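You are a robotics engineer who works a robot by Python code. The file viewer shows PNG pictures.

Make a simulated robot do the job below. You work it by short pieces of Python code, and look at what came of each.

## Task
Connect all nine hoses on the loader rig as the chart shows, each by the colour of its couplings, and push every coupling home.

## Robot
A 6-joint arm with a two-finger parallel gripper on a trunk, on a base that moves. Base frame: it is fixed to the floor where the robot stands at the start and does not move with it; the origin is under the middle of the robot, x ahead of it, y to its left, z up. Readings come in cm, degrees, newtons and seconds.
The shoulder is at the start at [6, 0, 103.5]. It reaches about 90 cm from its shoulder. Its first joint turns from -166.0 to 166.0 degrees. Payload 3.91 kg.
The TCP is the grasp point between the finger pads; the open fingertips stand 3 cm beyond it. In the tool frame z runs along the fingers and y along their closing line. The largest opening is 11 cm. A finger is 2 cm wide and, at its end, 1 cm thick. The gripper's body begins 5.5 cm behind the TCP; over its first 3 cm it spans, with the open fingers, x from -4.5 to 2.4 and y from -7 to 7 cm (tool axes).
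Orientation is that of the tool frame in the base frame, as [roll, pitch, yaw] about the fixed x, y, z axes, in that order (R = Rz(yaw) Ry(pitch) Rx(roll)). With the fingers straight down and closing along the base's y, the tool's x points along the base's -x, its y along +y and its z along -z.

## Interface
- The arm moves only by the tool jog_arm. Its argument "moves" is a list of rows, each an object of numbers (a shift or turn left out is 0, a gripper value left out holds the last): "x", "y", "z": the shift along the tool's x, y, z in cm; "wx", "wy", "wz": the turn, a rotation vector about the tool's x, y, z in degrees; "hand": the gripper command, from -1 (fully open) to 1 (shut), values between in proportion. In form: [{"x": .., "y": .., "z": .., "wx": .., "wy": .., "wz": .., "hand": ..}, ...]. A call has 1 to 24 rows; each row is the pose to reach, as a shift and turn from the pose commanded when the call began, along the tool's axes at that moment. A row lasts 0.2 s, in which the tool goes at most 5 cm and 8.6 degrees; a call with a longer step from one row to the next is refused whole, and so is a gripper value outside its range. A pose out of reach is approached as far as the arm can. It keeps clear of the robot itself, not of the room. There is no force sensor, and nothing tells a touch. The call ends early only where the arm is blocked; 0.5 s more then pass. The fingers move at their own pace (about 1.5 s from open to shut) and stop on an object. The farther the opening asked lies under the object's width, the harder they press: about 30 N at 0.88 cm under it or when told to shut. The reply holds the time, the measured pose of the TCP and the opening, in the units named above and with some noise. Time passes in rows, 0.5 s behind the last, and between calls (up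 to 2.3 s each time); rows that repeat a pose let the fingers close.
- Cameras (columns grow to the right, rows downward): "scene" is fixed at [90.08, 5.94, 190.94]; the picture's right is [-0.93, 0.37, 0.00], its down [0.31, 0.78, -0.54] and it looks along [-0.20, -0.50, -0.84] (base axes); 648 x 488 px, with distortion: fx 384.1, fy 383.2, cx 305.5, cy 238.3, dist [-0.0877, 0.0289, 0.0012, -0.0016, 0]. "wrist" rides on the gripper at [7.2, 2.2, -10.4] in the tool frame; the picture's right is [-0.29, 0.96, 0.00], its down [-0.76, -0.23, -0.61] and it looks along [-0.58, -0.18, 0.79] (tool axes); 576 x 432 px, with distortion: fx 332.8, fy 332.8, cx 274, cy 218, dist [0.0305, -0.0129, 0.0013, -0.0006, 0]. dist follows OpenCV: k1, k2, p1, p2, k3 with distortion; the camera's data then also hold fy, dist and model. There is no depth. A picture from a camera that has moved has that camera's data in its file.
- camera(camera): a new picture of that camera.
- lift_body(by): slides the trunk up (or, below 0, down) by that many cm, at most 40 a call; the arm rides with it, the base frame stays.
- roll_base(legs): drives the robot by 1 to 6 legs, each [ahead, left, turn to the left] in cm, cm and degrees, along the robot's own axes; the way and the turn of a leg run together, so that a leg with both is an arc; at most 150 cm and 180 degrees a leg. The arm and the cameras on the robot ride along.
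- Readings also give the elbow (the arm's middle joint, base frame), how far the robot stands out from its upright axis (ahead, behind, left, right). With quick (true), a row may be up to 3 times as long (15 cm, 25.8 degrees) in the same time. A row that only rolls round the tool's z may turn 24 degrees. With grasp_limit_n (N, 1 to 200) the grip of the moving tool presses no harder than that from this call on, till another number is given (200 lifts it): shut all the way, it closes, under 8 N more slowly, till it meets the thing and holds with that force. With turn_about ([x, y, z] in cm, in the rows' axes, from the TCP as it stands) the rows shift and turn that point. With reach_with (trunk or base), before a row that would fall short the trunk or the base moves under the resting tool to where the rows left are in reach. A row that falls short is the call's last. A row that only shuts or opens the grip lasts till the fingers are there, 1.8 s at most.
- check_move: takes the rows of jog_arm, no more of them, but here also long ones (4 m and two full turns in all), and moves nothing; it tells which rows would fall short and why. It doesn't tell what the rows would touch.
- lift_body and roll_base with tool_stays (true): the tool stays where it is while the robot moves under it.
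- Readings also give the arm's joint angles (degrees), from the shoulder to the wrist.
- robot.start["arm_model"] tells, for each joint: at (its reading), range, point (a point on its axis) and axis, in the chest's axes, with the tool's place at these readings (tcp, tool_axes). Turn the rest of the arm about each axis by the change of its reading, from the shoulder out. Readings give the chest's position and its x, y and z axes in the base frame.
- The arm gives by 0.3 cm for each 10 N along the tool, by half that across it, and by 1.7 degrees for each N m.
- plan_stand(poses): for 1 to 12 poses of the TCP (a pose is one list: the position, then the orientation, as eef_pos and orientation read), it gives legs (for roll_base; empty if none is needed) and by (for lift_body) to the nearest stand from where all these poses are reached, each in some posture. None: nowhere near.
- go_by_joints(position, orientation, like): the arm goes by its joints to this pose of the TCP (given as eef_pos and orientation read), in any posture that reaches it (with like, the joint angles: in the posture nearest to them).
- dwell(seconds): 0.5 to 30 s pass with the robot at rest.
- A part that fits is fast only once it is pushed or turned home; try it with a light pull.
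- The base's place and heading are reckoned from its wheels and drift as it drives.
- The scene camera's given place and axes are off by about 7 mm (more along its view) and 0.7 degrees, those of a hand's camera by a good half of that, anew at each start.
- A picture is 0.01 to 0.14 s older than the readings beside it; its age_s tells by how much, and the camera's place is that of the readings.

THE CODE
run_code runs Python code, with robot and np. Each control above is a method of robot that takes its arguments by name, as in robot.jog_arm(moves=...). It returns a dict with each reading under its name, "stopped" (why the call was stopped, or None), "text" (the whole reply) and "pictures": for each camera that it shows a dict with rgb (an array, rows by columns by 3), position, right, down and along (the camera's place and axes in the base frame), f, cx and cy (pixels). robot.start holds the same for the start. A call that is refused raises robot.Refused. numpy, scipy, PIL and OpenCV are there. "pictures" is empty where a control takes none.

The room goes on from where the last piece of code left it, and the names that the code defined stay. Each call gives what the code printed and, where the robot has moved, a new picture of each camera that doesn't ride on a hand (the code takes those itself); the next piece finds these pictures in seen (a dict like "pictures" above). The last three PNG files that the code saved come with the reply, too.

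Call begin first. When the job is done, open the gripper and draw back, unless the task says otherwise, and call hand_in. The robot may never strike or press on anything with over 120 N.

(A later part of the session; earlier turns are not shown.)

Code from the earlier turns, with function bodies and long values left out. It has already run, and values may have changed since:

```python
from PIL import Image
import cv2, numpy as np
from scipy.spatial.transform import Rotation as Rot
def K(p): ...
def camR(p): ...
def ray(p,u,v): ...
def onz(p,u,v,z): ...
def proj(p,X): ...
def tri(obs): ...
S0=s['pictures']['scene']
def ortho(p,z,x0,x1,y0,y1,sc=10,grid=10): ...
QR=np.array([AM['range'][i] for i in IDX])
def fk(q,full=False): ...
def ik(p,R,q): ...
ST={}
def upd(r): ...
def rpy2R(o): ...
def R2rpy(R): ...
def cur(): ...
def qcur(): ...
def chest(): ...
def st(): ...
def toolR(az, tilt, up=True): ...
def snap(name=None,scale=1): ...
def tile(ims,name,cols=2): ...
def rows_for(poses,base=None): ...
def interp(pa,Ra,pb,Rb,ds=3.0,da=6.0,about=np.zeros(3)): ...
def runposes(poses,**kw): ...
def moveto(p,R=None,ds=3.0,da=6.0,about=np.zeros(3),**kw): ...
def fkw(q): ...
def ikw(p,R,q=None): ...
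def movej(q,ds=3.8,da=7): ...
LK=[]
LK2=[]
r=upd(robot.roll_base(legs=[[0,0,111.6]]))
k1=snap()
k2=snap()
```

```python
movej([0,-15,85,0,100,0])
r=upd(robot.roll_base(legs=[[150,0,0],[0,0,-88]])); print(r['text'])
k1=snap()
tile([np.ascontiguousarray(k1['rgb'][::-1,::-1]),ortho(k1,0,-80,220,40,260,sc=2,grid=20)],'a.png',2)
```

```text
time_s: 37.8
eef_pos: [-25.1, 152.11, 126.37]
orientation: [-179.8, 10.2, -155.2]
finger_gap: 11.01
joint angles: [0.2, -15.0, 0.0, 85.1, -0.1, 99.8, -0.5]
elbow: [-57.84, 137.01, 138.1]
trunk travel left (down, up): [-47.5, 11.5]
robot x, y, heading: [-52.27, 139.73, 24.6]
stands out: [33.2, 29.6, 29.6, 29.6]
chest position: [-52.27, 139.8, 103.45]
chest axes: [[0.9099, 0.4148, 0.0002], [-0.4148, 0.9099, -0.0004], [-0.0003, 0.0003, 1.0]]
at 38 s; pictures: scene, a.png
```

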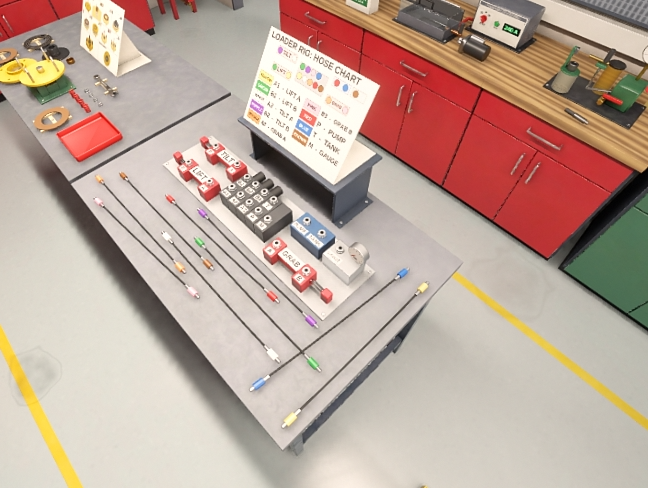

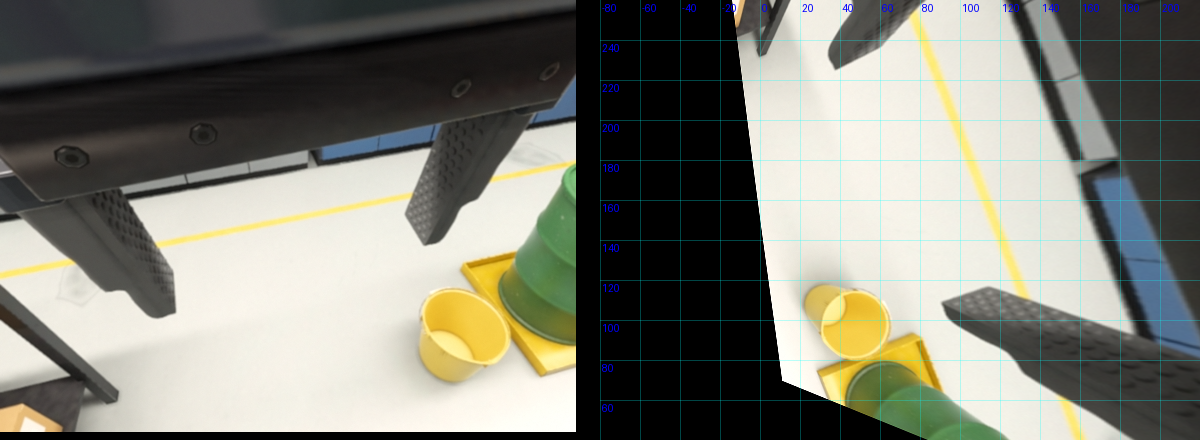

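```python
def base(): return np.array(ST['robot x, y, heading'],float)
def leg_to(x,y):
    b=base(); h=np.radians(b[2]); d=np.array([x-b[0],y-b[1]])
    return [float(d@[np.cos(h),np.sin(h)]),float(d@[-np.sin(h),np.cos(h)]),0]
def turn_to(h):
    return upd(robot.roll_base(legs=[[0,0,float((h-base()[2]+180)%360-180)]]))
r=upd(robot.roll_base(legs=[leg_to(40,170)])); print(base(),r['stopped'])
r=upd(robot.roll_base(legs=[leg_to(101,168)])); print(base(),r['stopped'])
r=turn_to(-69); print(base(),r['stopped'])
k1=snap()
tile([np.ascontiguousarray(k1['rgb'][::-1,::-1]),ortho(k1,0,20,280,-80,160,sc=2,grid=20)],'a.png',2)
```

```text
[ 38.54 169.31  24.7 ] None
[ 99.98 167.56  24.  ] None
[ 99.43 167.19 -69.6 ] None
at 51 s; pictures: scene, a.png
```

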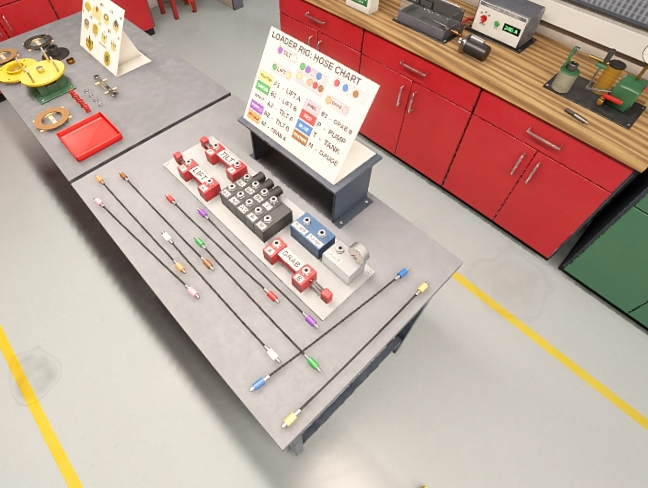

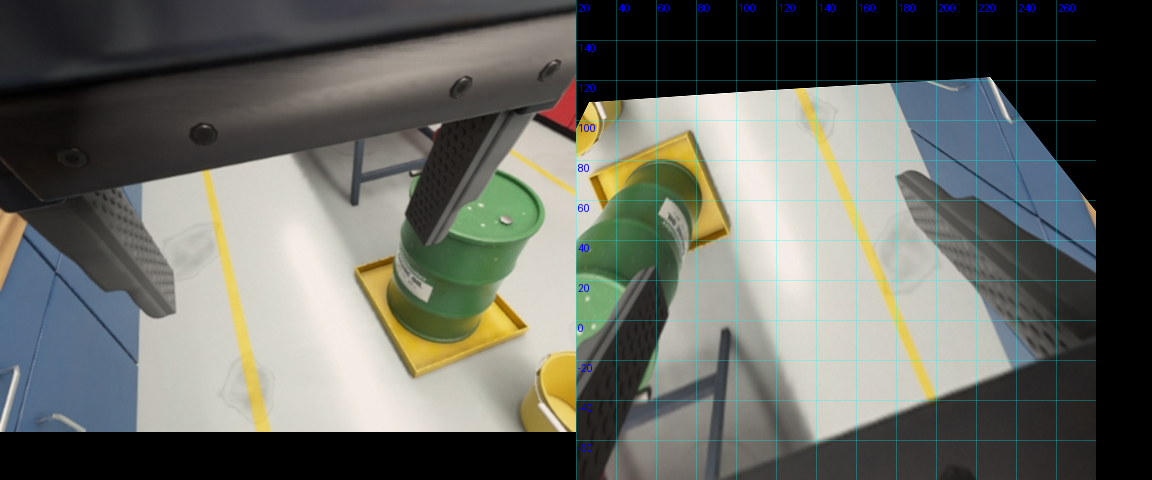

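```python
r=upd(robot.roll_base(legs=[leg_to(152,33)])); print(base(),r['stopped'])
r=upd(robot.roll_base(legs=[leg_to(172,-33)])); print(base(),r['stopped'])
r=turn_to(-157); print(base(),r['stopped'])
k1=snap()
tile([np.ascontiguousarray(k1['rgb'][::-1,::-1]),ortho(k1,86.5,20,180,-150,20,sc=4,grid=10)],'a.png',2)
```

```text
[149.08  39.53 -69.5 ] None
[171.34 -30.31 -69.1 ] None
[ 171.06  -30.17 -157.1 ] None
at 66 s; pictures: scene, a.png
```

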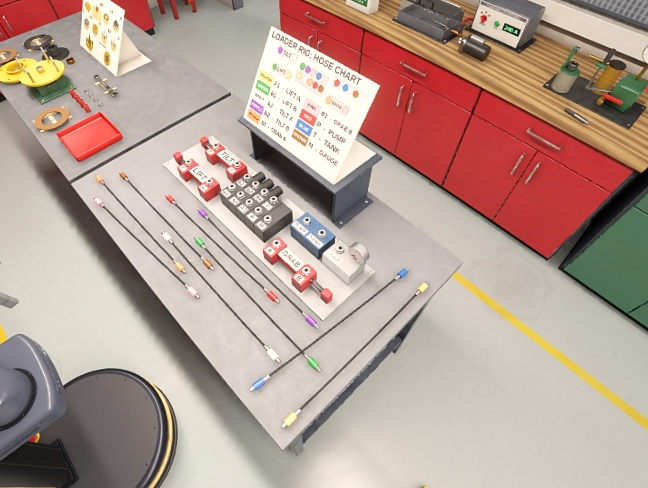

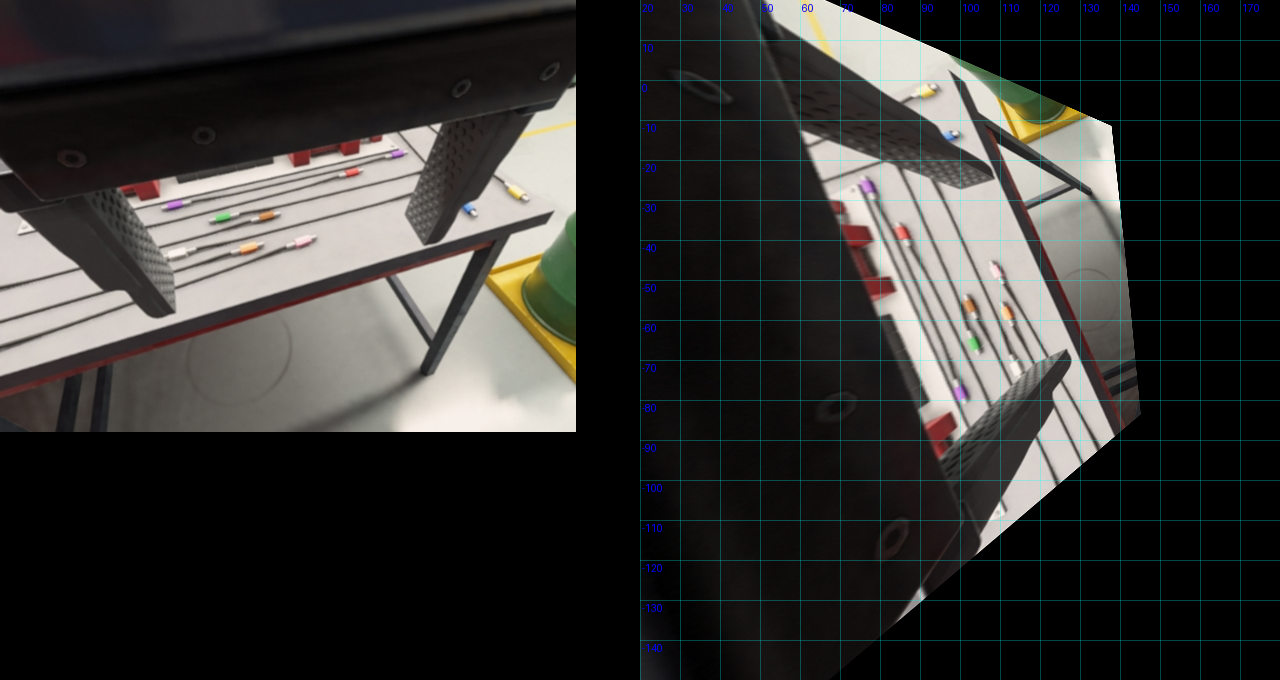

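```python
r=upd(robot.roll_base(legs=[[21,0,0]])); print(r['text'])
# table frame (first guess) in odometry frame
TH=np.radians(-157.0); TO=np.array([97+59*0.39,2.5-59*0.92,0])
def TR(): return Rot.from_euler('z',TH).as_matrix()
def T2W(p): return TO+TR()@np.array(p,float)
def W2T(p): return TR().T@(np.array(p,float)-TO)
def curT(): 
    p,R=cur(); return W2T(p),TR().T@R
def moveT(p,R=None,**kw): return moveto(T2W(p),None if R is None else TR()@R,**kw)
def camT(w):
    o=dict(w); o['position']=W2T(w['position'])
    for k in('right','down','along'): o[k]=TR().T@w[k]
    if 'tcp' in w: o['tcp']=W2T(w['tcp']); o['R']=TR().T@w['R']
    return o
print(curT())
moveT([25,0,125],toolR(0,45,False)); st()
k1=snap(); Image.fromarray(np.ascontiguousarray(k1['rgb'][::-1,::-1])).resize((1152,864),Image.LANCZOS).save('a.png')
```

```text
time_s: 67.2
eef_pos: [124.47, -50.54, 126.25]
orientation: [-179.7, 9.9, 23.3]
finger_gap: 11.01
joint angles: [0.2, -15.1, 0.0, 85.1, -0.1, 99.9, -0.5]
elbow: [157.79, -36.37, 137.97]
trunk travel left (down, up): [-47.5, 11.5]
robot x, y, heading: [152.13, -38.71, -157.0]
stands out: [33.5, 29.6, 29.6, 29.6]
chest position: [151.95, -38.95, 103.51]
chest axes: [[-0.9206, -0.3905, -0.002], [0.3905, -0.9206, -0.0004], [-0.0016, -0.0012, 1.0]]
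(array([ -4.59,   0.6 , 126.25]), array([[-0.99, -0.  ,  0.17],
       [-0.01,  1.  , -0.  ],
       [-0.17, -0.01, -0.99]]))
t 69.8 pos [97.39, -61.29, 125.04] rpy [179.8, 45.1, 22.9] gap 11.01 q [ 1.2 12.5 72.6  1.5 49.8 -1.8] stop None
at 70 s; pictures: scene, a.png
```

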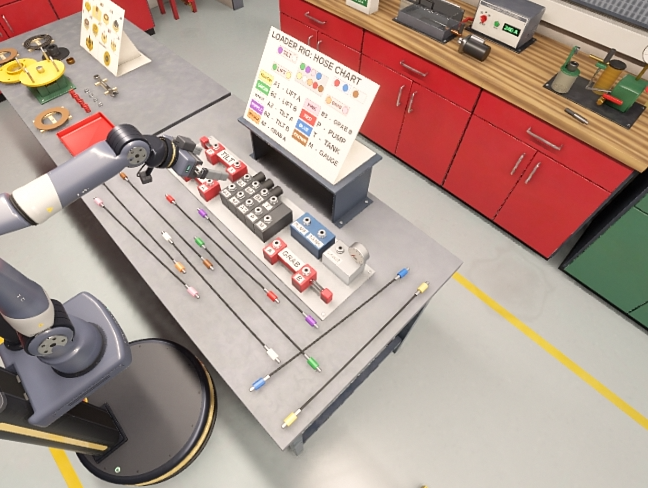

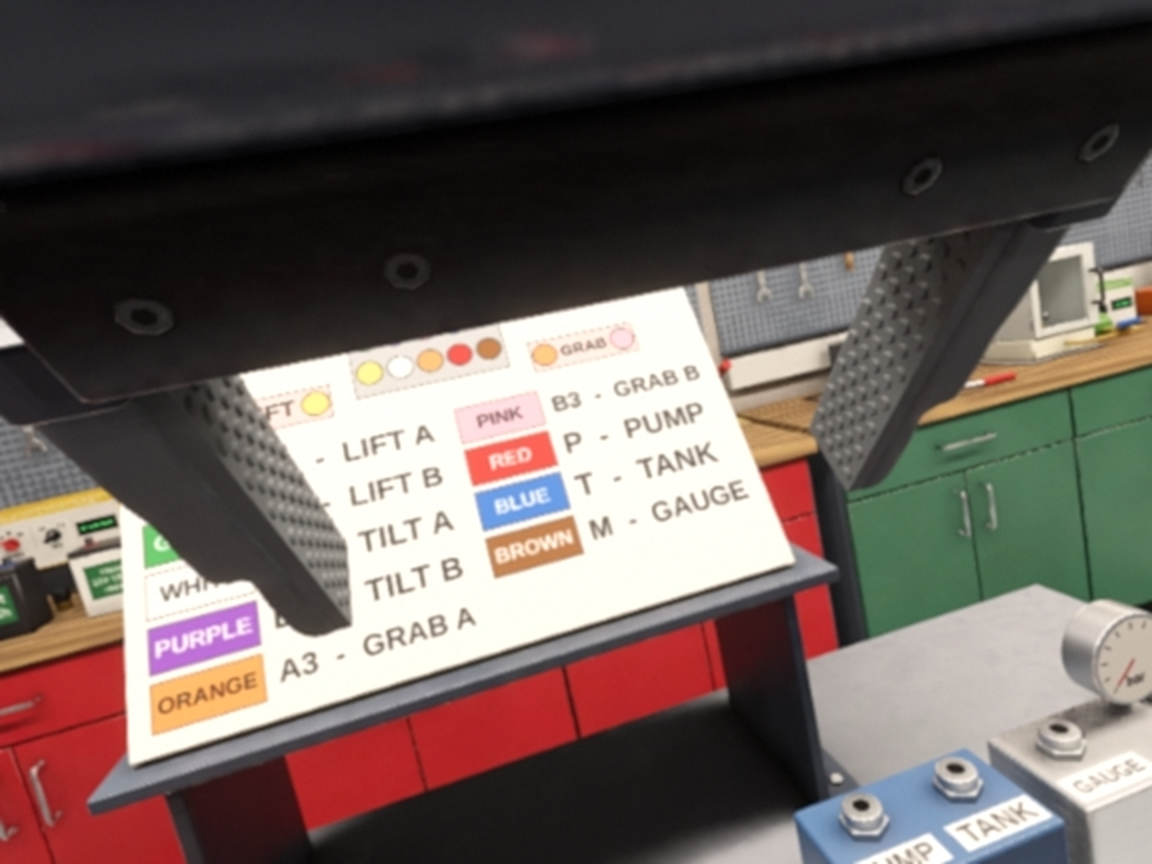

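```python
def flip(k): return np.ascontiguousarray(k['rgb'][::-1,::-1])
moveT([26,10,135],toolR(0,50,False)); k1=snap()
Image.fromarray(flip(k1)).resize((1152,864),Image.LANCZOS).save('a.png')
V=[]
for p,az,t in [([36,0,115],0,-12),([36,22,112],0,-12),([36,-24,112],0,-12),([34,0,106],0,0)]:
    moveT(p,toolR(az,t,False)); upd(robot.dwell(seconds=0.5)); V.append(snap()); st()
tile([Image.fromarray(flip(k)).resize((864,648),Image.LANCZOS) for k in V],'b.png',2)
```

```text
MOVE PROBLEM None 7.8654875326946785 20.60117149936026
time_s: 74.4
eef_pos: [91.16, -67.35, 121.42]
orientation: [179.8, 8.6, 23.1]
finger_gap: 11.01
joint angles: [-2.4, 54.8, 0.0, 3.8, -0.2, 112.8, 2.2]
elbow: [121.56, -53.03, 127.13]
out of reach, approached as far as the arm can: row 8 (row 8: joint 3, 5 at its end (1 is at the shoulder); short by 1.4 cm and 4.0 degrees)
joints allow a turn about the tool's z of: [170.0, -170.0]
trunk travel left (down, up): [-47.5, 11.5]
robot x, y, heading: [152.17, -38.69, -157.0]
stands out: [71.0, 29.6, 29.6, 29.6]
chest position: [152.04, -38.9, 103.43]
chest axes: [[-0.9206, -0.3905, -0.0011], [0.3905, -0.9206, -0.0005], [-0.0008, -0.0009, 1.0]]
Traceback (most recent call last):
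  File "code14", line 7, in <module>
    moveT(p,toolR(az,t,False)); upd(robot.dwell(seconds=0.5)); V.append(snap()); st()
    ~~~~~^^^^^^^^^^^^^^^^^^^^^
  File "code13", line 10, in moveT
    def moveT(p,R=None,**kw): return moveto(T2W(p),None if R is None else TR()@R,**kw)
                                     ~~~~~~^^^^^^^^^^^^^^^^^^^^^^^^^^^^^^^^^^^^^^^^^^^
  File "code6", line 30, in moveto
    return runposes(interp(pa,Ra,np.array(p,float),R,ds,da,about),**kw)
  File "code6", line 25, in runposes
    print('MOVE PROBLEM',r['stopped'],e,ea); print(r['text']); raise RuntimeError('move')
                                                               ^^^^^^^^^^^^^^^^^^^^^^^^^^
RuntimeError: move
at 74 s; pictures: scene, a.png
```

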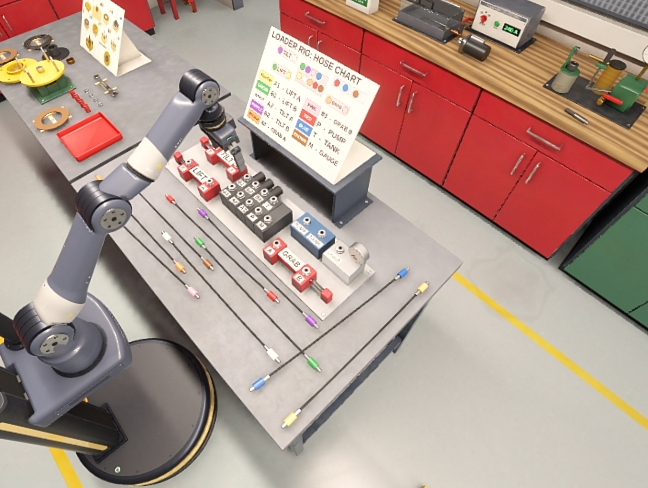

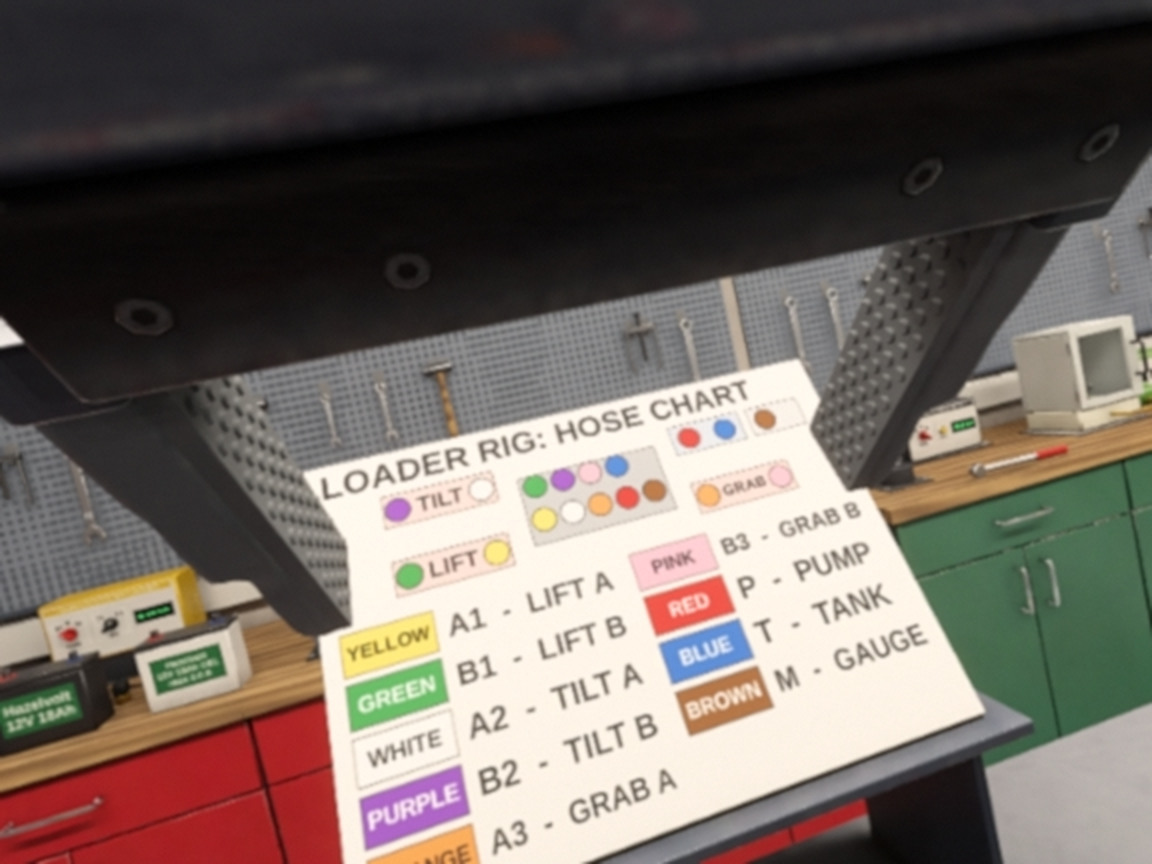

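```python
moveT([20,5,122],toolR(0,12,False))
upd(robot.lift_body(by=10)); upd(robot.roll_base(legs=[[6,0,0]])); print(W2T(np.r_[base()[:2],0]),base(),chest()[0])
def reachT(p,R,q=None):
    q,ok=ikw(T2W(p),TR()@R,q); return q, bool(ok and np.all(q>QR[:,0]+2) and np.all(q<QR[:,1]-2))
V=[]
for p,az,t in [([33,0,112],0,-5),([32,22,110],0,-5),([32,-24,110],0,-5),([32,0,104],0,0)]:
    print(reachT(p,toolR(az,t,False)))
    moveT(p,toolR(az,t,False)); upd(robot.dwell(seconds=0.5)); V.append(snap()); st()
tile([Image.fromarray(flip(k)).resize((864,648),Image.LANCZOS) for k in V],'b.png',2)
```

```text
[-28.49   0.36   0.  ] [ 146.38  -40.98 -157.  ] [146.51 -41.29 113.47]
(array([ 0.76, 46.86, 51.91, -0.02, 86.18, -0.74]), True)
t 81.6 pos [89.58, -64.81, 112.04] rpy [-179.9, -4.8, 23.2] gap 11.01 q [ 0.5 46.8 52.1 -0.3 86.  -0.7] stop None
(array([-20.71,  52.86,  44.64,   1.79,  87.12,  20.57]), True)
t 84.7 pos [99.22, -84.29, 109.89] rpy [-179.8, -5.3, 22.7] gap 11.01 q [-20.6  52.4  45.6   1.8  86.9  20.8] stop None
(array([ 23.81,  55.44,  39.95,  -1.92,  89.15, -23.69]), True)
t 89.5 pos [81.07, -42.57, 109.8] rpy [179.8, -4.7, 23.1] gap 11.01 q [ 23.4  55.2  40.6  -1.7  88.6 -23.5] stop None
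(array([ 0.71, 47.03, 66.04,  0.01, 66.87, -0.68]), True)
t 92.9 pos [90.49, -64.28, 104.13] rpy [179.9, -0.3, 23.1] gap 11.01 q [ 0.8 47.2 65.4  0.  67.6 -0.9] stop None
at 93 s; pictures: scene, b.png
```

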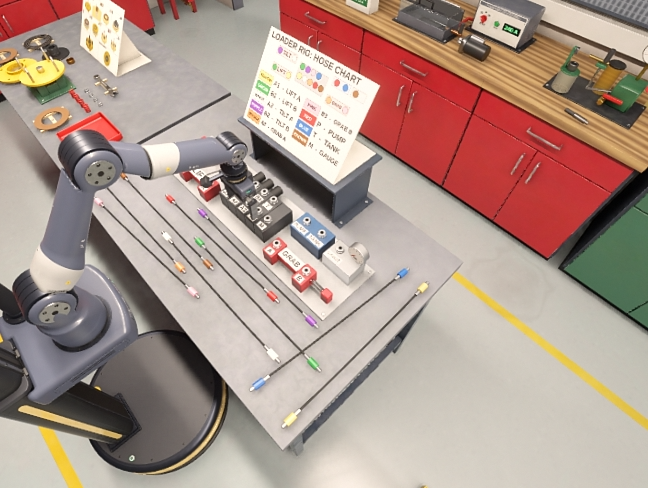

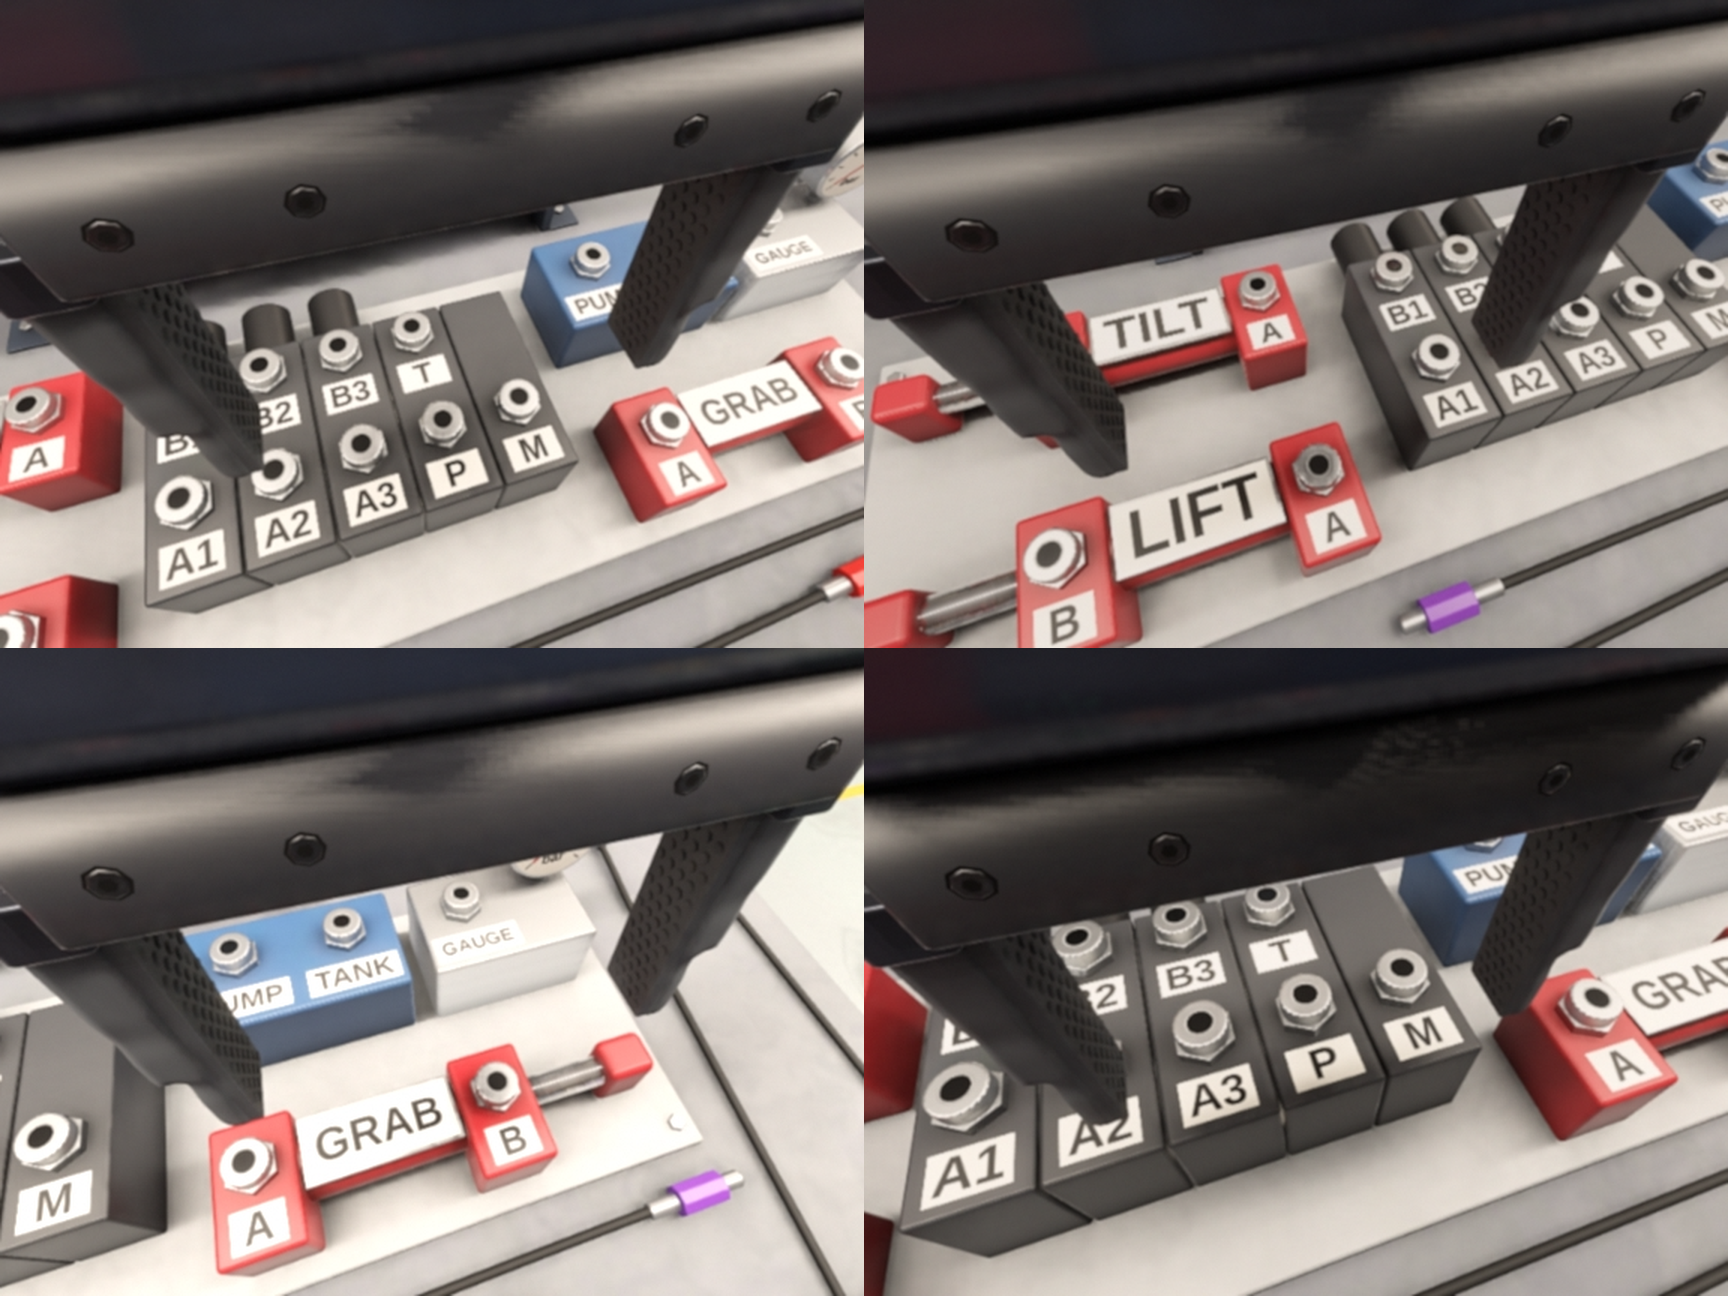

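```python
def unf(x,y,sc=1.5): return 575-((x+.5)/sc-.5),431-((y+.5)/sc-.5)
man={0:dict(A1=(180,501),A2=(276,470),A3=(361,443),P=(441,419),M=(518,398),B2=(258,368),B3=(337,346),T=(411,326),PUMP=(592,255),GA=(666,421),GB=(845,363),TA=(25,408),LA=(7,635)),
1:dict(TA=(394,285),LA=(455,465),LB=(184,555),B1=(530,269),B2=(596,248),A1=(576,354),A3=(718,313),P=(781,295),M=(841,276),PUMP=(858,157)),
2:dict(PUMP=(229,299),TANK=(341,272),GAUGE=(460,245),GA=(243,515),GB=(497,434),M=(41,492))}
PORT={}
for n in ['A1','A3','P','M','B2','PUMP','GA','GB','TA','LA']:
    X,e=tri([(camT(V[i]),*unf(*man[i][n])) for i in man if n in man[i]]); print(n,X,e); PORT[n]=X
```

```text
A1 [36.06 12.75 96.66] [0.04, 0.04]
A3 [36.32  3.59 96.77] [0.16, 0.16]
P [36.45 -0.91 96.68] [0.17, 0.17]
M [36.7  -5.58 96.52] [0.04, 0.16, 0.15]
B2 [42.52  8.43 96.89] [0.05, 0.05]
PUMP [ 45.5  -14.39  96.58] [0.12, 0.06, 0.17]
GA [ 33.54 -13.91  95.12] [0.07, 0.07]
GB [ 33.97 -27.13  94.95] [0.09, 0.09]
TA [44.12 21.27 95.72] [0.0, 0.0]
LA [32.6  20.87 95.03] [0.13, 0.13]
at 93 s; pictures: none, as the robot has not moved
```

```python
for n,(i,z) in dict(A2=(0,96.7),B3=(0,96.8),T=(0,96.8),B1=(1,96.8),LB=(1,95.0),TANK=(2,96.6),GAUGE=(2,96.0)).items():
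    PORT[n]=onz(camT(V[i]),*unf(*man[i][n]),z)
PORT['TB']=PORT['TA']+[-0.4,13.2,0]
for n in PORT: print(n,PORT[n])
def goT(p,R,q=None,**kw):
    q,ok=reachT(p,R,q)
    if not ok: print('unreachable',p,q); return False
    moveT(p,R,**kw); return True
def view(p,az,t,up=False):
    if goT(p,toolR(az,t,up)):
        upd(robot.dwell(seconds=0.5)); V.append(snap())
for a in [([36,8,108],0,0),([37,30,107],0,5),([31,27,106],0,20),([33,20,107],50,10),([36,20,107],100,0),([38,-2,108],100,0),([36,-8,108],50,10),([36,-20,108],-10,15),([38,-20,108],-80,0),([38,5,108],-90,0),([38,26,108],-80,0),([30,5,106],-30,25)]:
    view(*a)
print(len(V))
tile([flip(k) for k in V[4:]],'b.png',3)
```

```text
A1 [36.06 12.75 96.66]
A3 [36.32  3.59 96.77]
P [36.45 -0.91 96.68]
M [36.7  -5.58 96.52]
B2 [42.52  8.43 96.89]
PUMP [ 45.5  -14.39  96.58]
GA [ 33.54 -13.91  95.12]
GB [ 33.97 -27.13  94.95]
TA [44.12 21.27 95.72]
LA [32.6  20.87 95.03]
A2 [36.32  8.08 96.7 ]
B3 [42.75  3.83 96.8 ]
T [42.94 -0.78 96.8 ]
B1 [42.22 13.05 96.8 ]
LB [32.13 34.19 95.  ]
TANK [ 45.95 -21.    96.6 ]
GAUGE [ 46.59 -28.86  96.  ]
TB [43.72 34.47 95.72]
16
at 125 s; pictures: scene, b.png
```

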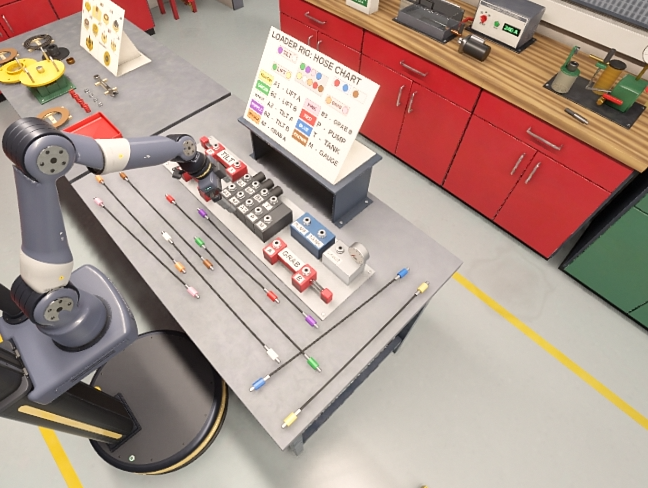

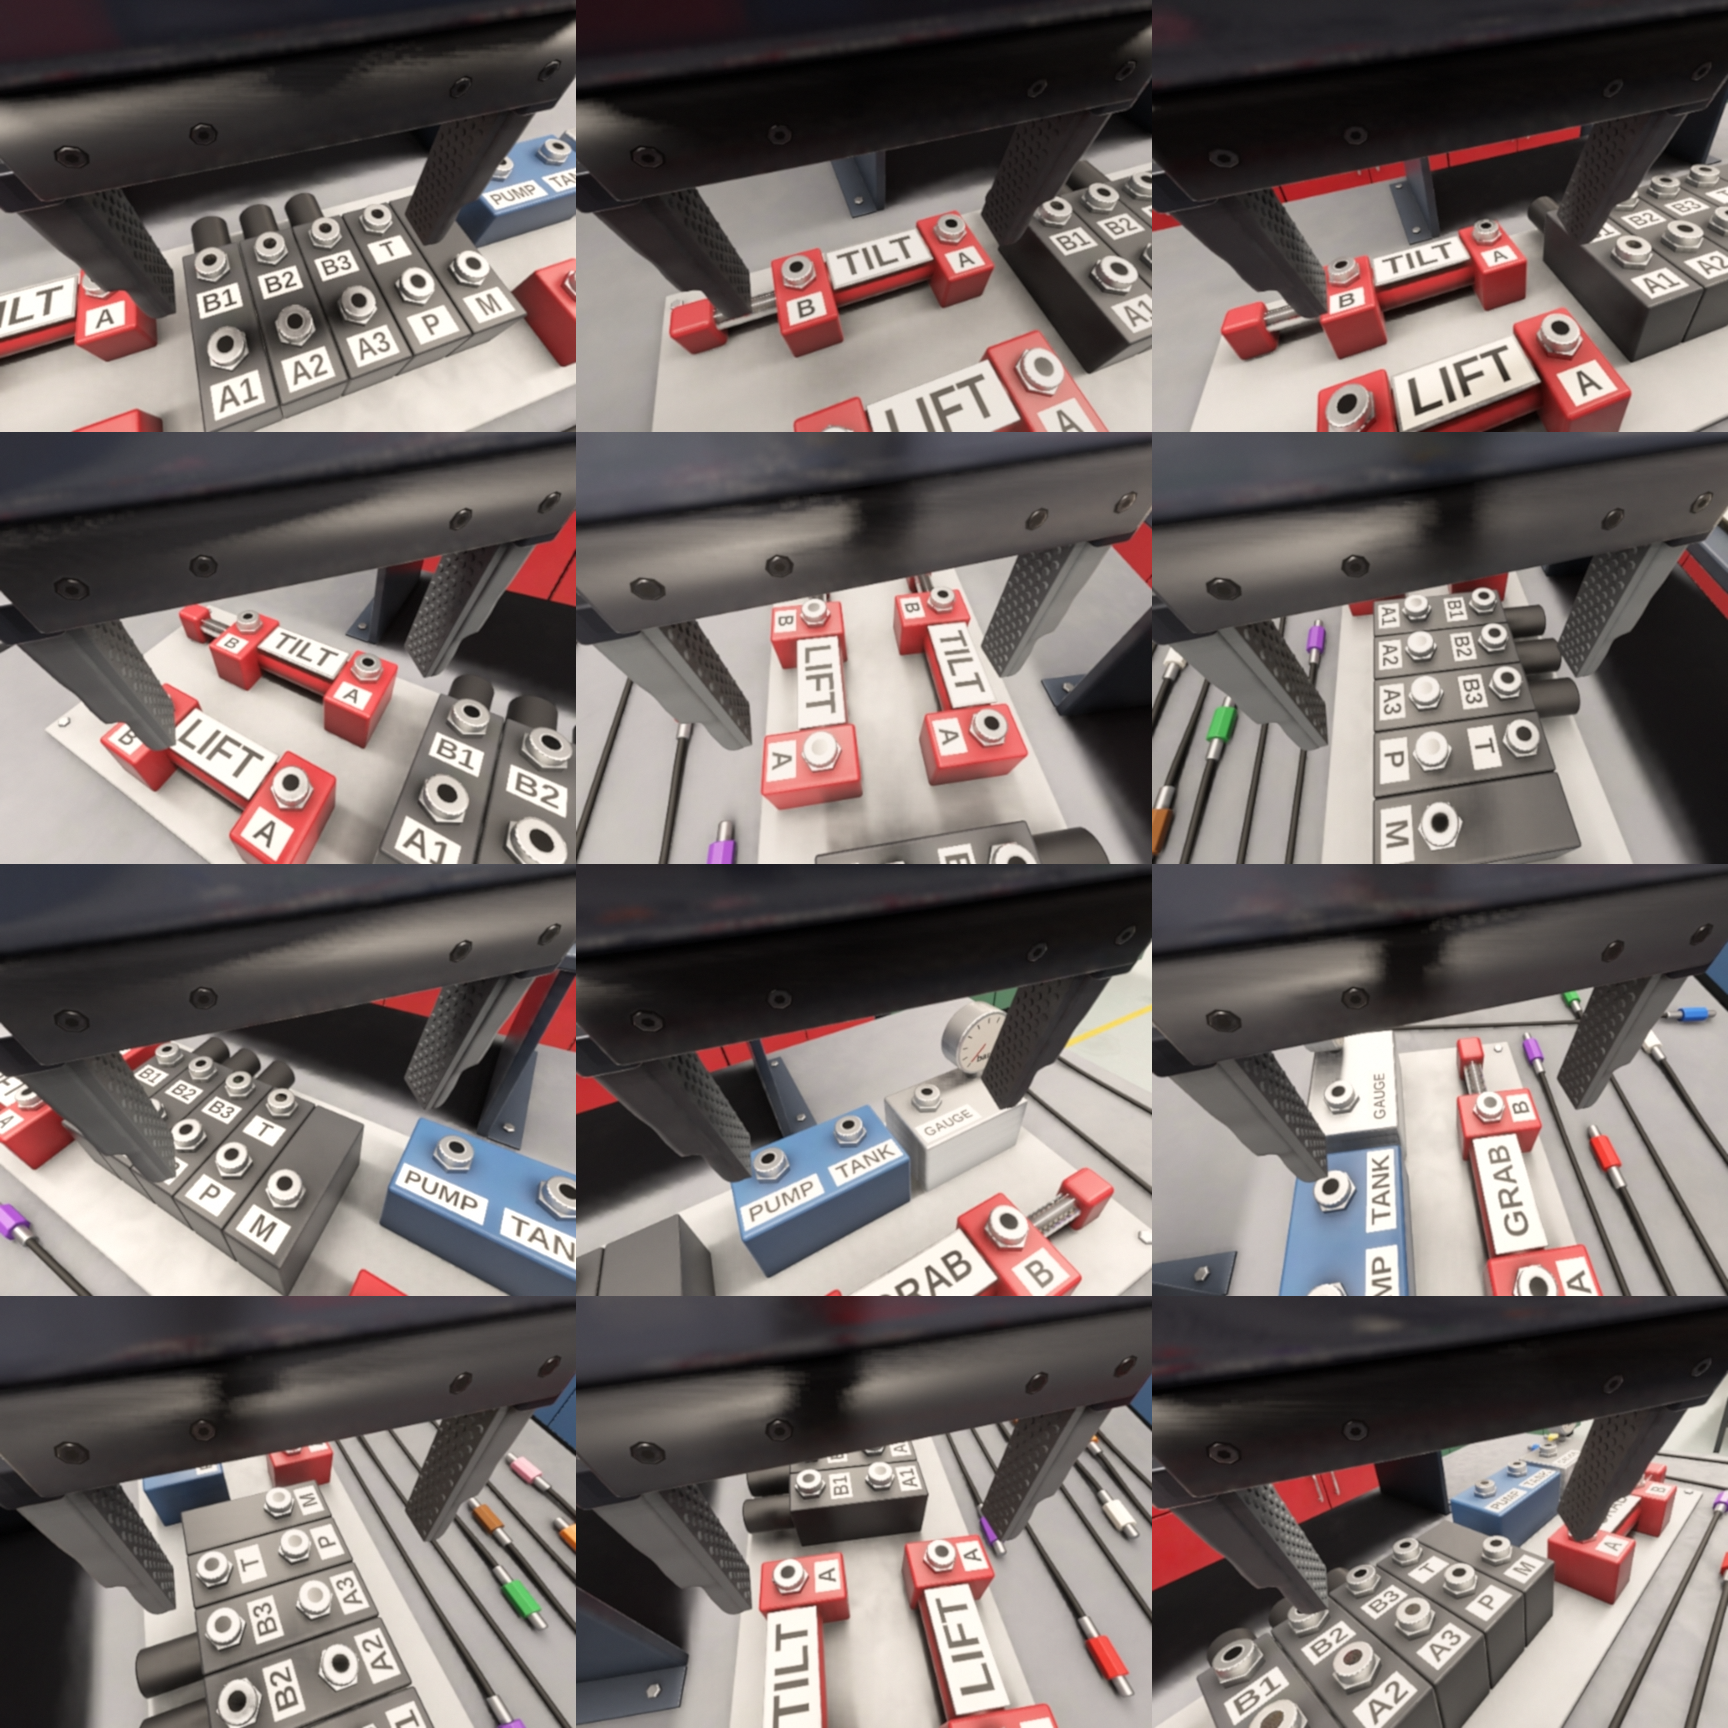

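```python
from scipy.optimize import least_squares
from scipy import ndimage as ndi
# nominal mount from data
def mount_of(w): return w['R'].T@(w['position']-w['tcp']), w['R'].T@camR(w)
ms=[mount_of(k) for k in V]
MP0=np.mean([m[0] for m in ms],0); MR0=Rot.from_matrix([m[1] for m in ms]).mean().as_matrix()
print(MP0,np.std([m[0] for m in ms],0),MR0, [round(np.degrees(Rot.from_matrix(MR0.T@m[1]).magnitude()),2) for m in ms])
HE=np.zeros(6)
def corr(w,he=None):
    he=HE if he is None else he
    Rc=camR(w); Rt=Rc@MR0.T
    o=dict(w); o['position']=w['position']+Rt@he[:3]
    R2=Rc@Rot.from_rotvec(np.radians(he[3:])).as_matrix()
    o['right'],o['down'],o['along']=R2.T
    return o
def patch(c,X,half=1.8,res=0.04):
    g=np.arange(-half,half+1e-6,res); A,B=np.meshgrid(g,g)
    P=np.stack([X[0]+A.ravel(),X[1]+B.ravel(),np.full(A.size,X[2])],1)
    uv=proj(c,P).astype('f4')
    return cv2.remap(c['rgb'],uv[:,0].reshape(A.shape),uv[:,1].reshape(A.shape),cv2.INTER_CUBIC),g
def findport(c,X,search=0.7):
    Xc=(X-c['position'])@camR(c)
    if Xc[2]<3 or np.hypot(Xc[0],Xc[1])/Xc[2]>1.1: return None
    uv=proj(c,X)[0]
    if not(12<uv[0]<564 and 12<uv[1]<420): return None
    d=X-c['position']
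    if -d[2]/np.linalg.norm(d)<0.35: return None
    res=0.04; im,g=patch(c,X,0.88+search,res); gr=im.astype('f4').mean(2)
    t=np.arange(-0.88,0.881,res); r=np.hypot(*np.meshgrid(t,t))
    T=np.clip((r-0.5)/0.16+0.5,0,1).astype('f4'); M=(r<0.88).astype('f4')
    sc=cv2.matchTemplate(gr,T,cv2.TM_CCOEFF_NORMED,mask=M); sc=np.nan_to_num(sc,posinf=0,neginf=0)
    iy,ix=np.unravel_index(np.argmax(sc),sc.shape)
    if min(iy,ix)==0 or iy==sc.shape[0]-1 or ix==sc.shape[1]-1: return None
    def sub(a,b,c_): return 0.5*(a-c_)/(a-2*b+c_)
    fx=ix+sub(*sc[iy,ix-1:ix+2]); fy=iy+sub(*sc[iy-1:iy+2,ix])
    P=np.array([X[0]+g[0]+(fx+len(t)//2)*res,X[1]+g[0]+(fy+len(t)//2)*res,X[2]])
    return proj(c,P)[0],float(sc[iy,ix]),P
def detect(VV):
    obs=[]
    for i,k in enumerate(VV):
        c=camT(corr(k))
        for n in PORT:
            f=findport(c,PORT[n])
            if f and f[1]>0.9: obs.append((i,n,f[0]))
    return obs
names=list(PORT)
def ba(VV,obs,pv=True):
    def un(x): return x[:6],x[6:6+54].reshape(18,3),x[60:].reshape(-1,6)
    def res(x):
        he,P,dv=un(x); out=[]
        cs=[camT(corr(k,he+dv[i])) for i,k in enumerate(VV)]
        for i,c in enumerate(cs):
            o=[q for q in obs if q[0]==i]
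            if o: out.append(((proj(c,[P[names.index(q[1])] for q in o])-np.array([q[2] for q in o]))/0.3).ravel())
        out.append((dv/[.04,.04,.04,.06,.06,.06]).ravel()); out.append(he/1.0)
        return np.concatenate(out)
    x0=np.r_[HE,np.array([PORT[n] for n in names]).ravel(),np.zeros(6*len(VV))]
    r=least_squares(res,x0,loss='soft_l1',max_nfev=15)
    print('rms px',np.sqrt(np.mean(r.fun[:2*len(obs)]**2))*.3,len(obs))
    return un(r.x)
for it in range(2):
    obs=detect(V); he,P,dv=ba(V,obs); HE=he; PORT={n:P[i] for i,n in enumerate(names)}
print(HE,dv.std(0))
for n in names: print(n,PORT[n],sum(q[1]==n for q in obs))
```

```text
[  7.23   2.21 -10.5 ] [0.09 0.1  0.09] [[-0.29 -0.76 -0.58]
 [ 0.96 -0.23 -0.18]
 [ 0.   -0.61  0.79]] [np.float64(0.19), np.float64(0.12), np.float64(0.2), np.float64(0.1), np.float64(0.14), np.float64(0.14), np.float64(0.09), np.float64(0.23), np.float64(0.03), np.float64(0.13), np.float64(0.04), np.float64(0.04), np.float64(0.15), np.float64(0.12), np.float64(0.09), np.float64(0.24)]
rms px 0.2055774711430591 108
rms px 0.13280336576318588 107
[-0.05  0.01  0.26  0.03  0.04 -0.36] [0.04 0.06 0.04 0.03 0.03 0.03]
A1 [36.27 12.86 96.46] 9
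A3 [36.56  3.66 96.45] 6
P [36.72 -0.94 96.44] 7
M [36.88 -5.55 96.41] 9
B2 [42.82  8.46 96.45] 9
PUMP [ 45.61 -14.31  96.38] 5
GA [ 33.56 -14.    95.17] 3
GB [ 34.   -27.03  95.14] 3
TA [44.4  21.43 95.27] 7
LA [32.4  21.04 95.27] 6
A2 [36.44  8.24 96.42] 5
B3 [42.98  3.87 96.43] 8
T [43.14 -0.74 96.42] 7
B1 [42.65 13.06 96.46] 8
LB [32.   34.04 95.24] 3
TANK [ 45.85 -20.93  96.34] 5
GAUGE [ 46.11 -28.65  96.33] 3
TB [44.   34.42 95.25] 4
at 125 s; pictures: none, as the robot has not moved
```

```python
PW={n:T2W(PORT[n]) for n in names}
d=PW['A1']-PW['M']+PW['TB']-PW['TA']+PW['LB']-PW['LA']+PW['B1']-PW['T']
TH=np.arctan2(d[1],d[0])-np.pi/2
TO=np.zeros(3); TO=PW['A3']-TR()@np.array([36.5,0,PW['A3'][2]])
PORT={n:W2T(PW[n]) for n in names}
for n in names: print(n,PORT[n])
def baseT(): b=base(); return np.r_[W2T([b[0],b[1],0])[:2],(b[2]-np.degrees(TH)+180)%360-180]
print(np.degrees(TH),baseT())
C=[]
def viewC(p,az,t,up=False):
    if goT(p,toolR(az,t,up)):
        upd(robot.dwell(seconds=0.5)); C.append(snap())
moveT([20,5,108],toolR(0,0,False))
for a in [([16,8,98],0,-10),([14,-5,98],0,-10),([15,0,96],60,0),([16,6,96],-70,0)]: viewC(*a)
tile([Image.fromarray(flip(k)).resize((864,648),Image.LANCZOS) for k in C],'b.png',2)
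```

```text
A1 [36.51  9.2  96.46]
A3 [36.5   0.   96.45]
P [36.5  -4.6  96.44]
M [36.51 -9.22 96.41]
B2 [42.91  4.6  96.45]
PUMP [ 44.95 -18.25  96.38]
GA [ 32.93 -17.55  95.17]
GB [ 32.94 -30.59  95.14]
TA [44.92 17.5  95.27]
LA [32.91 17.51 95.27]
A2 [36.53  4.59 96.42]
B3 [42.92 -0.   96.43]
T [42.93 -4.61 96.42]
B1 [42.89  9.19 96.46]
LB [32.94 30.51 95.24]
TANK [ 44.98 -24.88  96.34]
GAUGE [ 44.98 -32.61  96.33]
TB [44.94 30.5  95.25]
-155.12525550685027 [-28.63  -1.17  -1.87]
at 139 s; pictures: scene, b.png
```

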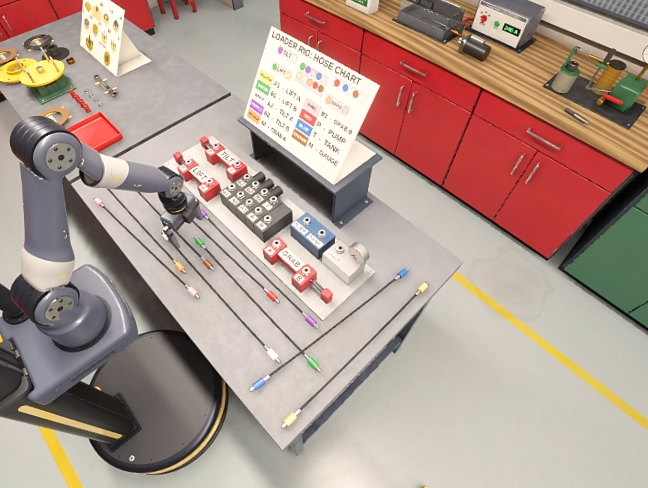

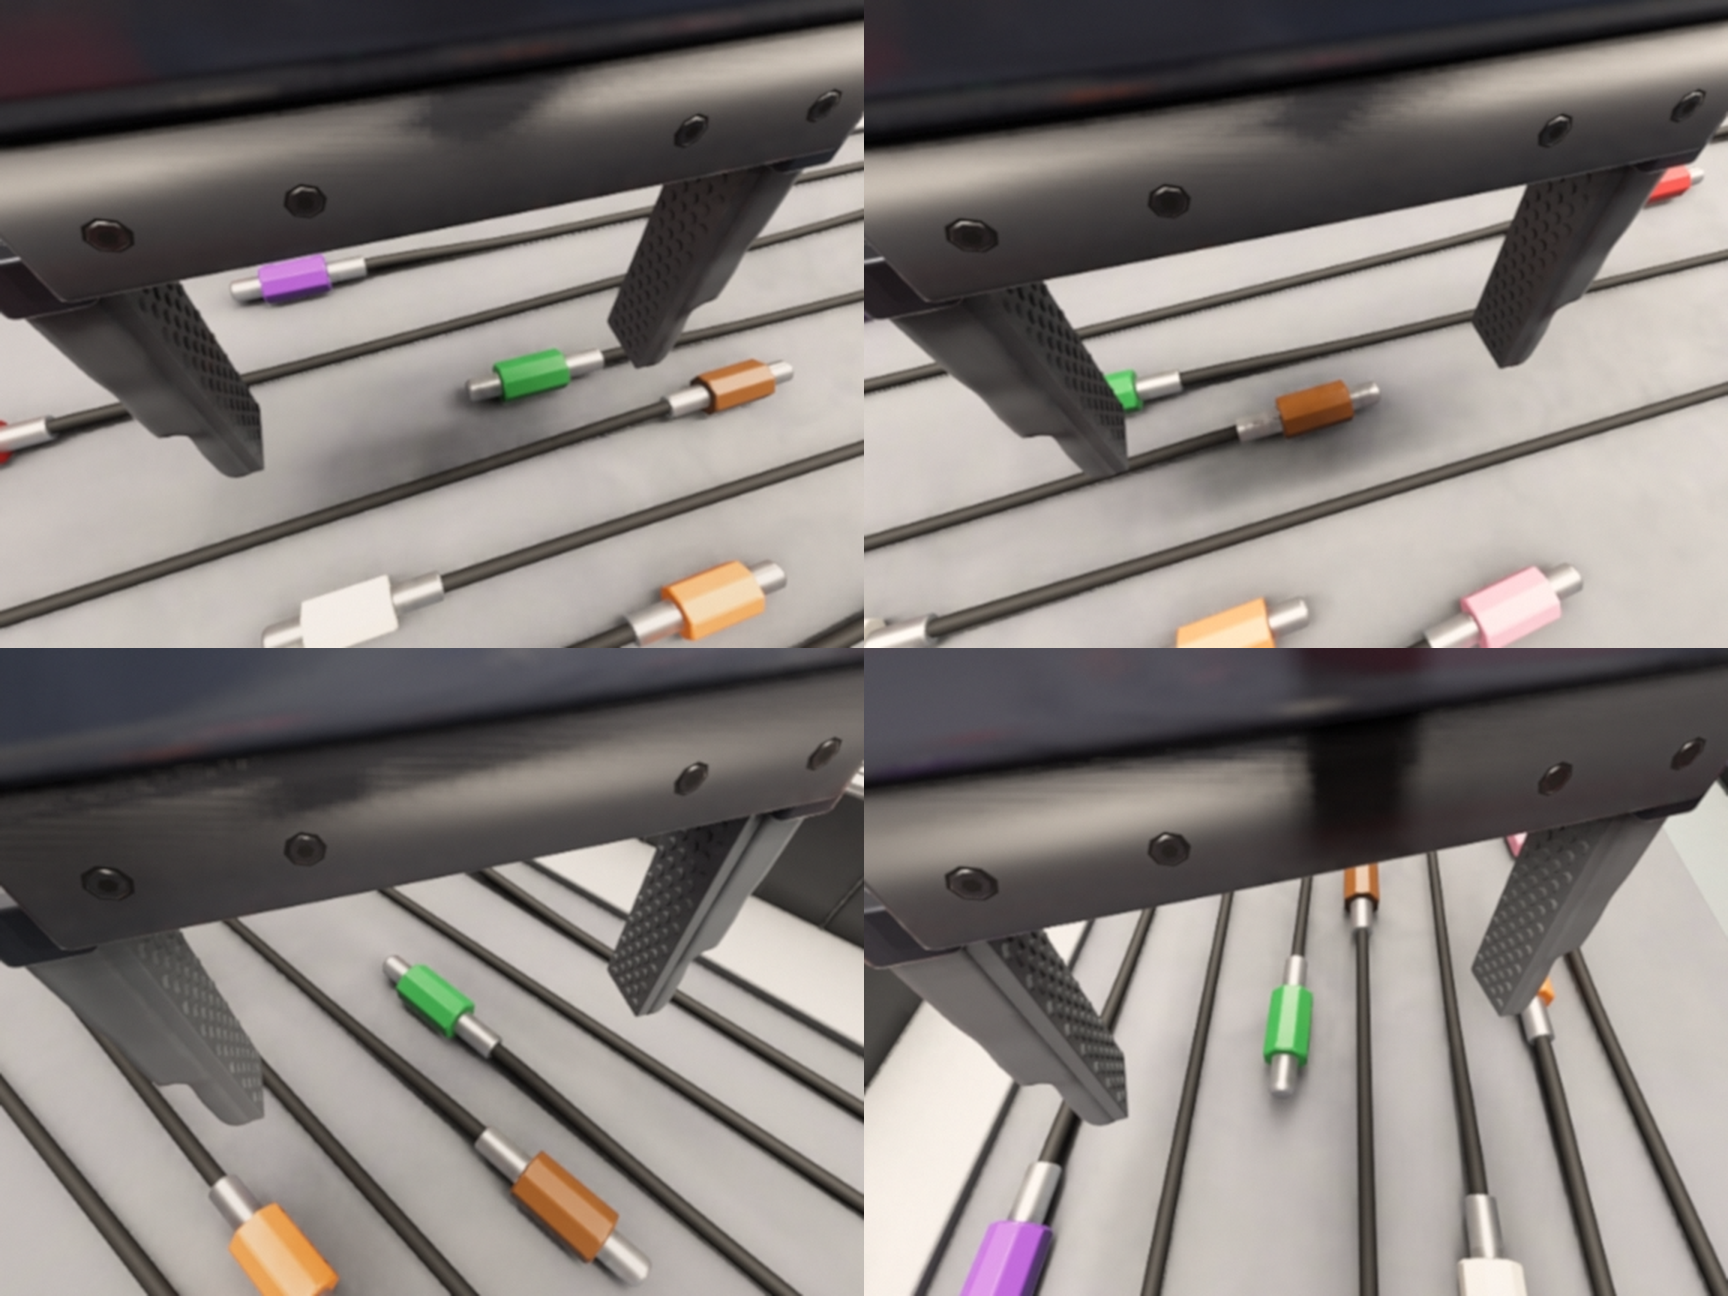

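```python
cc=[camT(corr(k)) for k in C]
a,e=tri([(cc[0],*unf(466,391)),(cc[2],*unf(387,313)),(cc[3],*unf(419,442))]);print(a,e)
b,e=tri([(cc[0],*unf(601,357)),(cc[2],*unf(492,399)),(cc[3],*unf(434,311))]);print(b,e,np.linalg.norm(a-b))
ims=[ortho(c,(a[2]+b[2])/2,a[0]-7,a[0]+4,a[1]-16,a[1]+2,sc=40,grid=1) for c in cc]
tile(ims,'a.png',4)
sc_=robot.camera(camera='scene')['pictures']['scene']
Image.fromarray(S0['rgb']).crop((160,120,380,330)).resize((1320,1260),Image.BICUBIC).save('b.png')
```

```text
[17.33  6.18 89.04] [0.11, 0.03, 0.08]
[17.25  0.01 89.09] [0.05, 0.03, 0.03] 6.17000554715207
at 139 s; pictures: a.png, b.png
```

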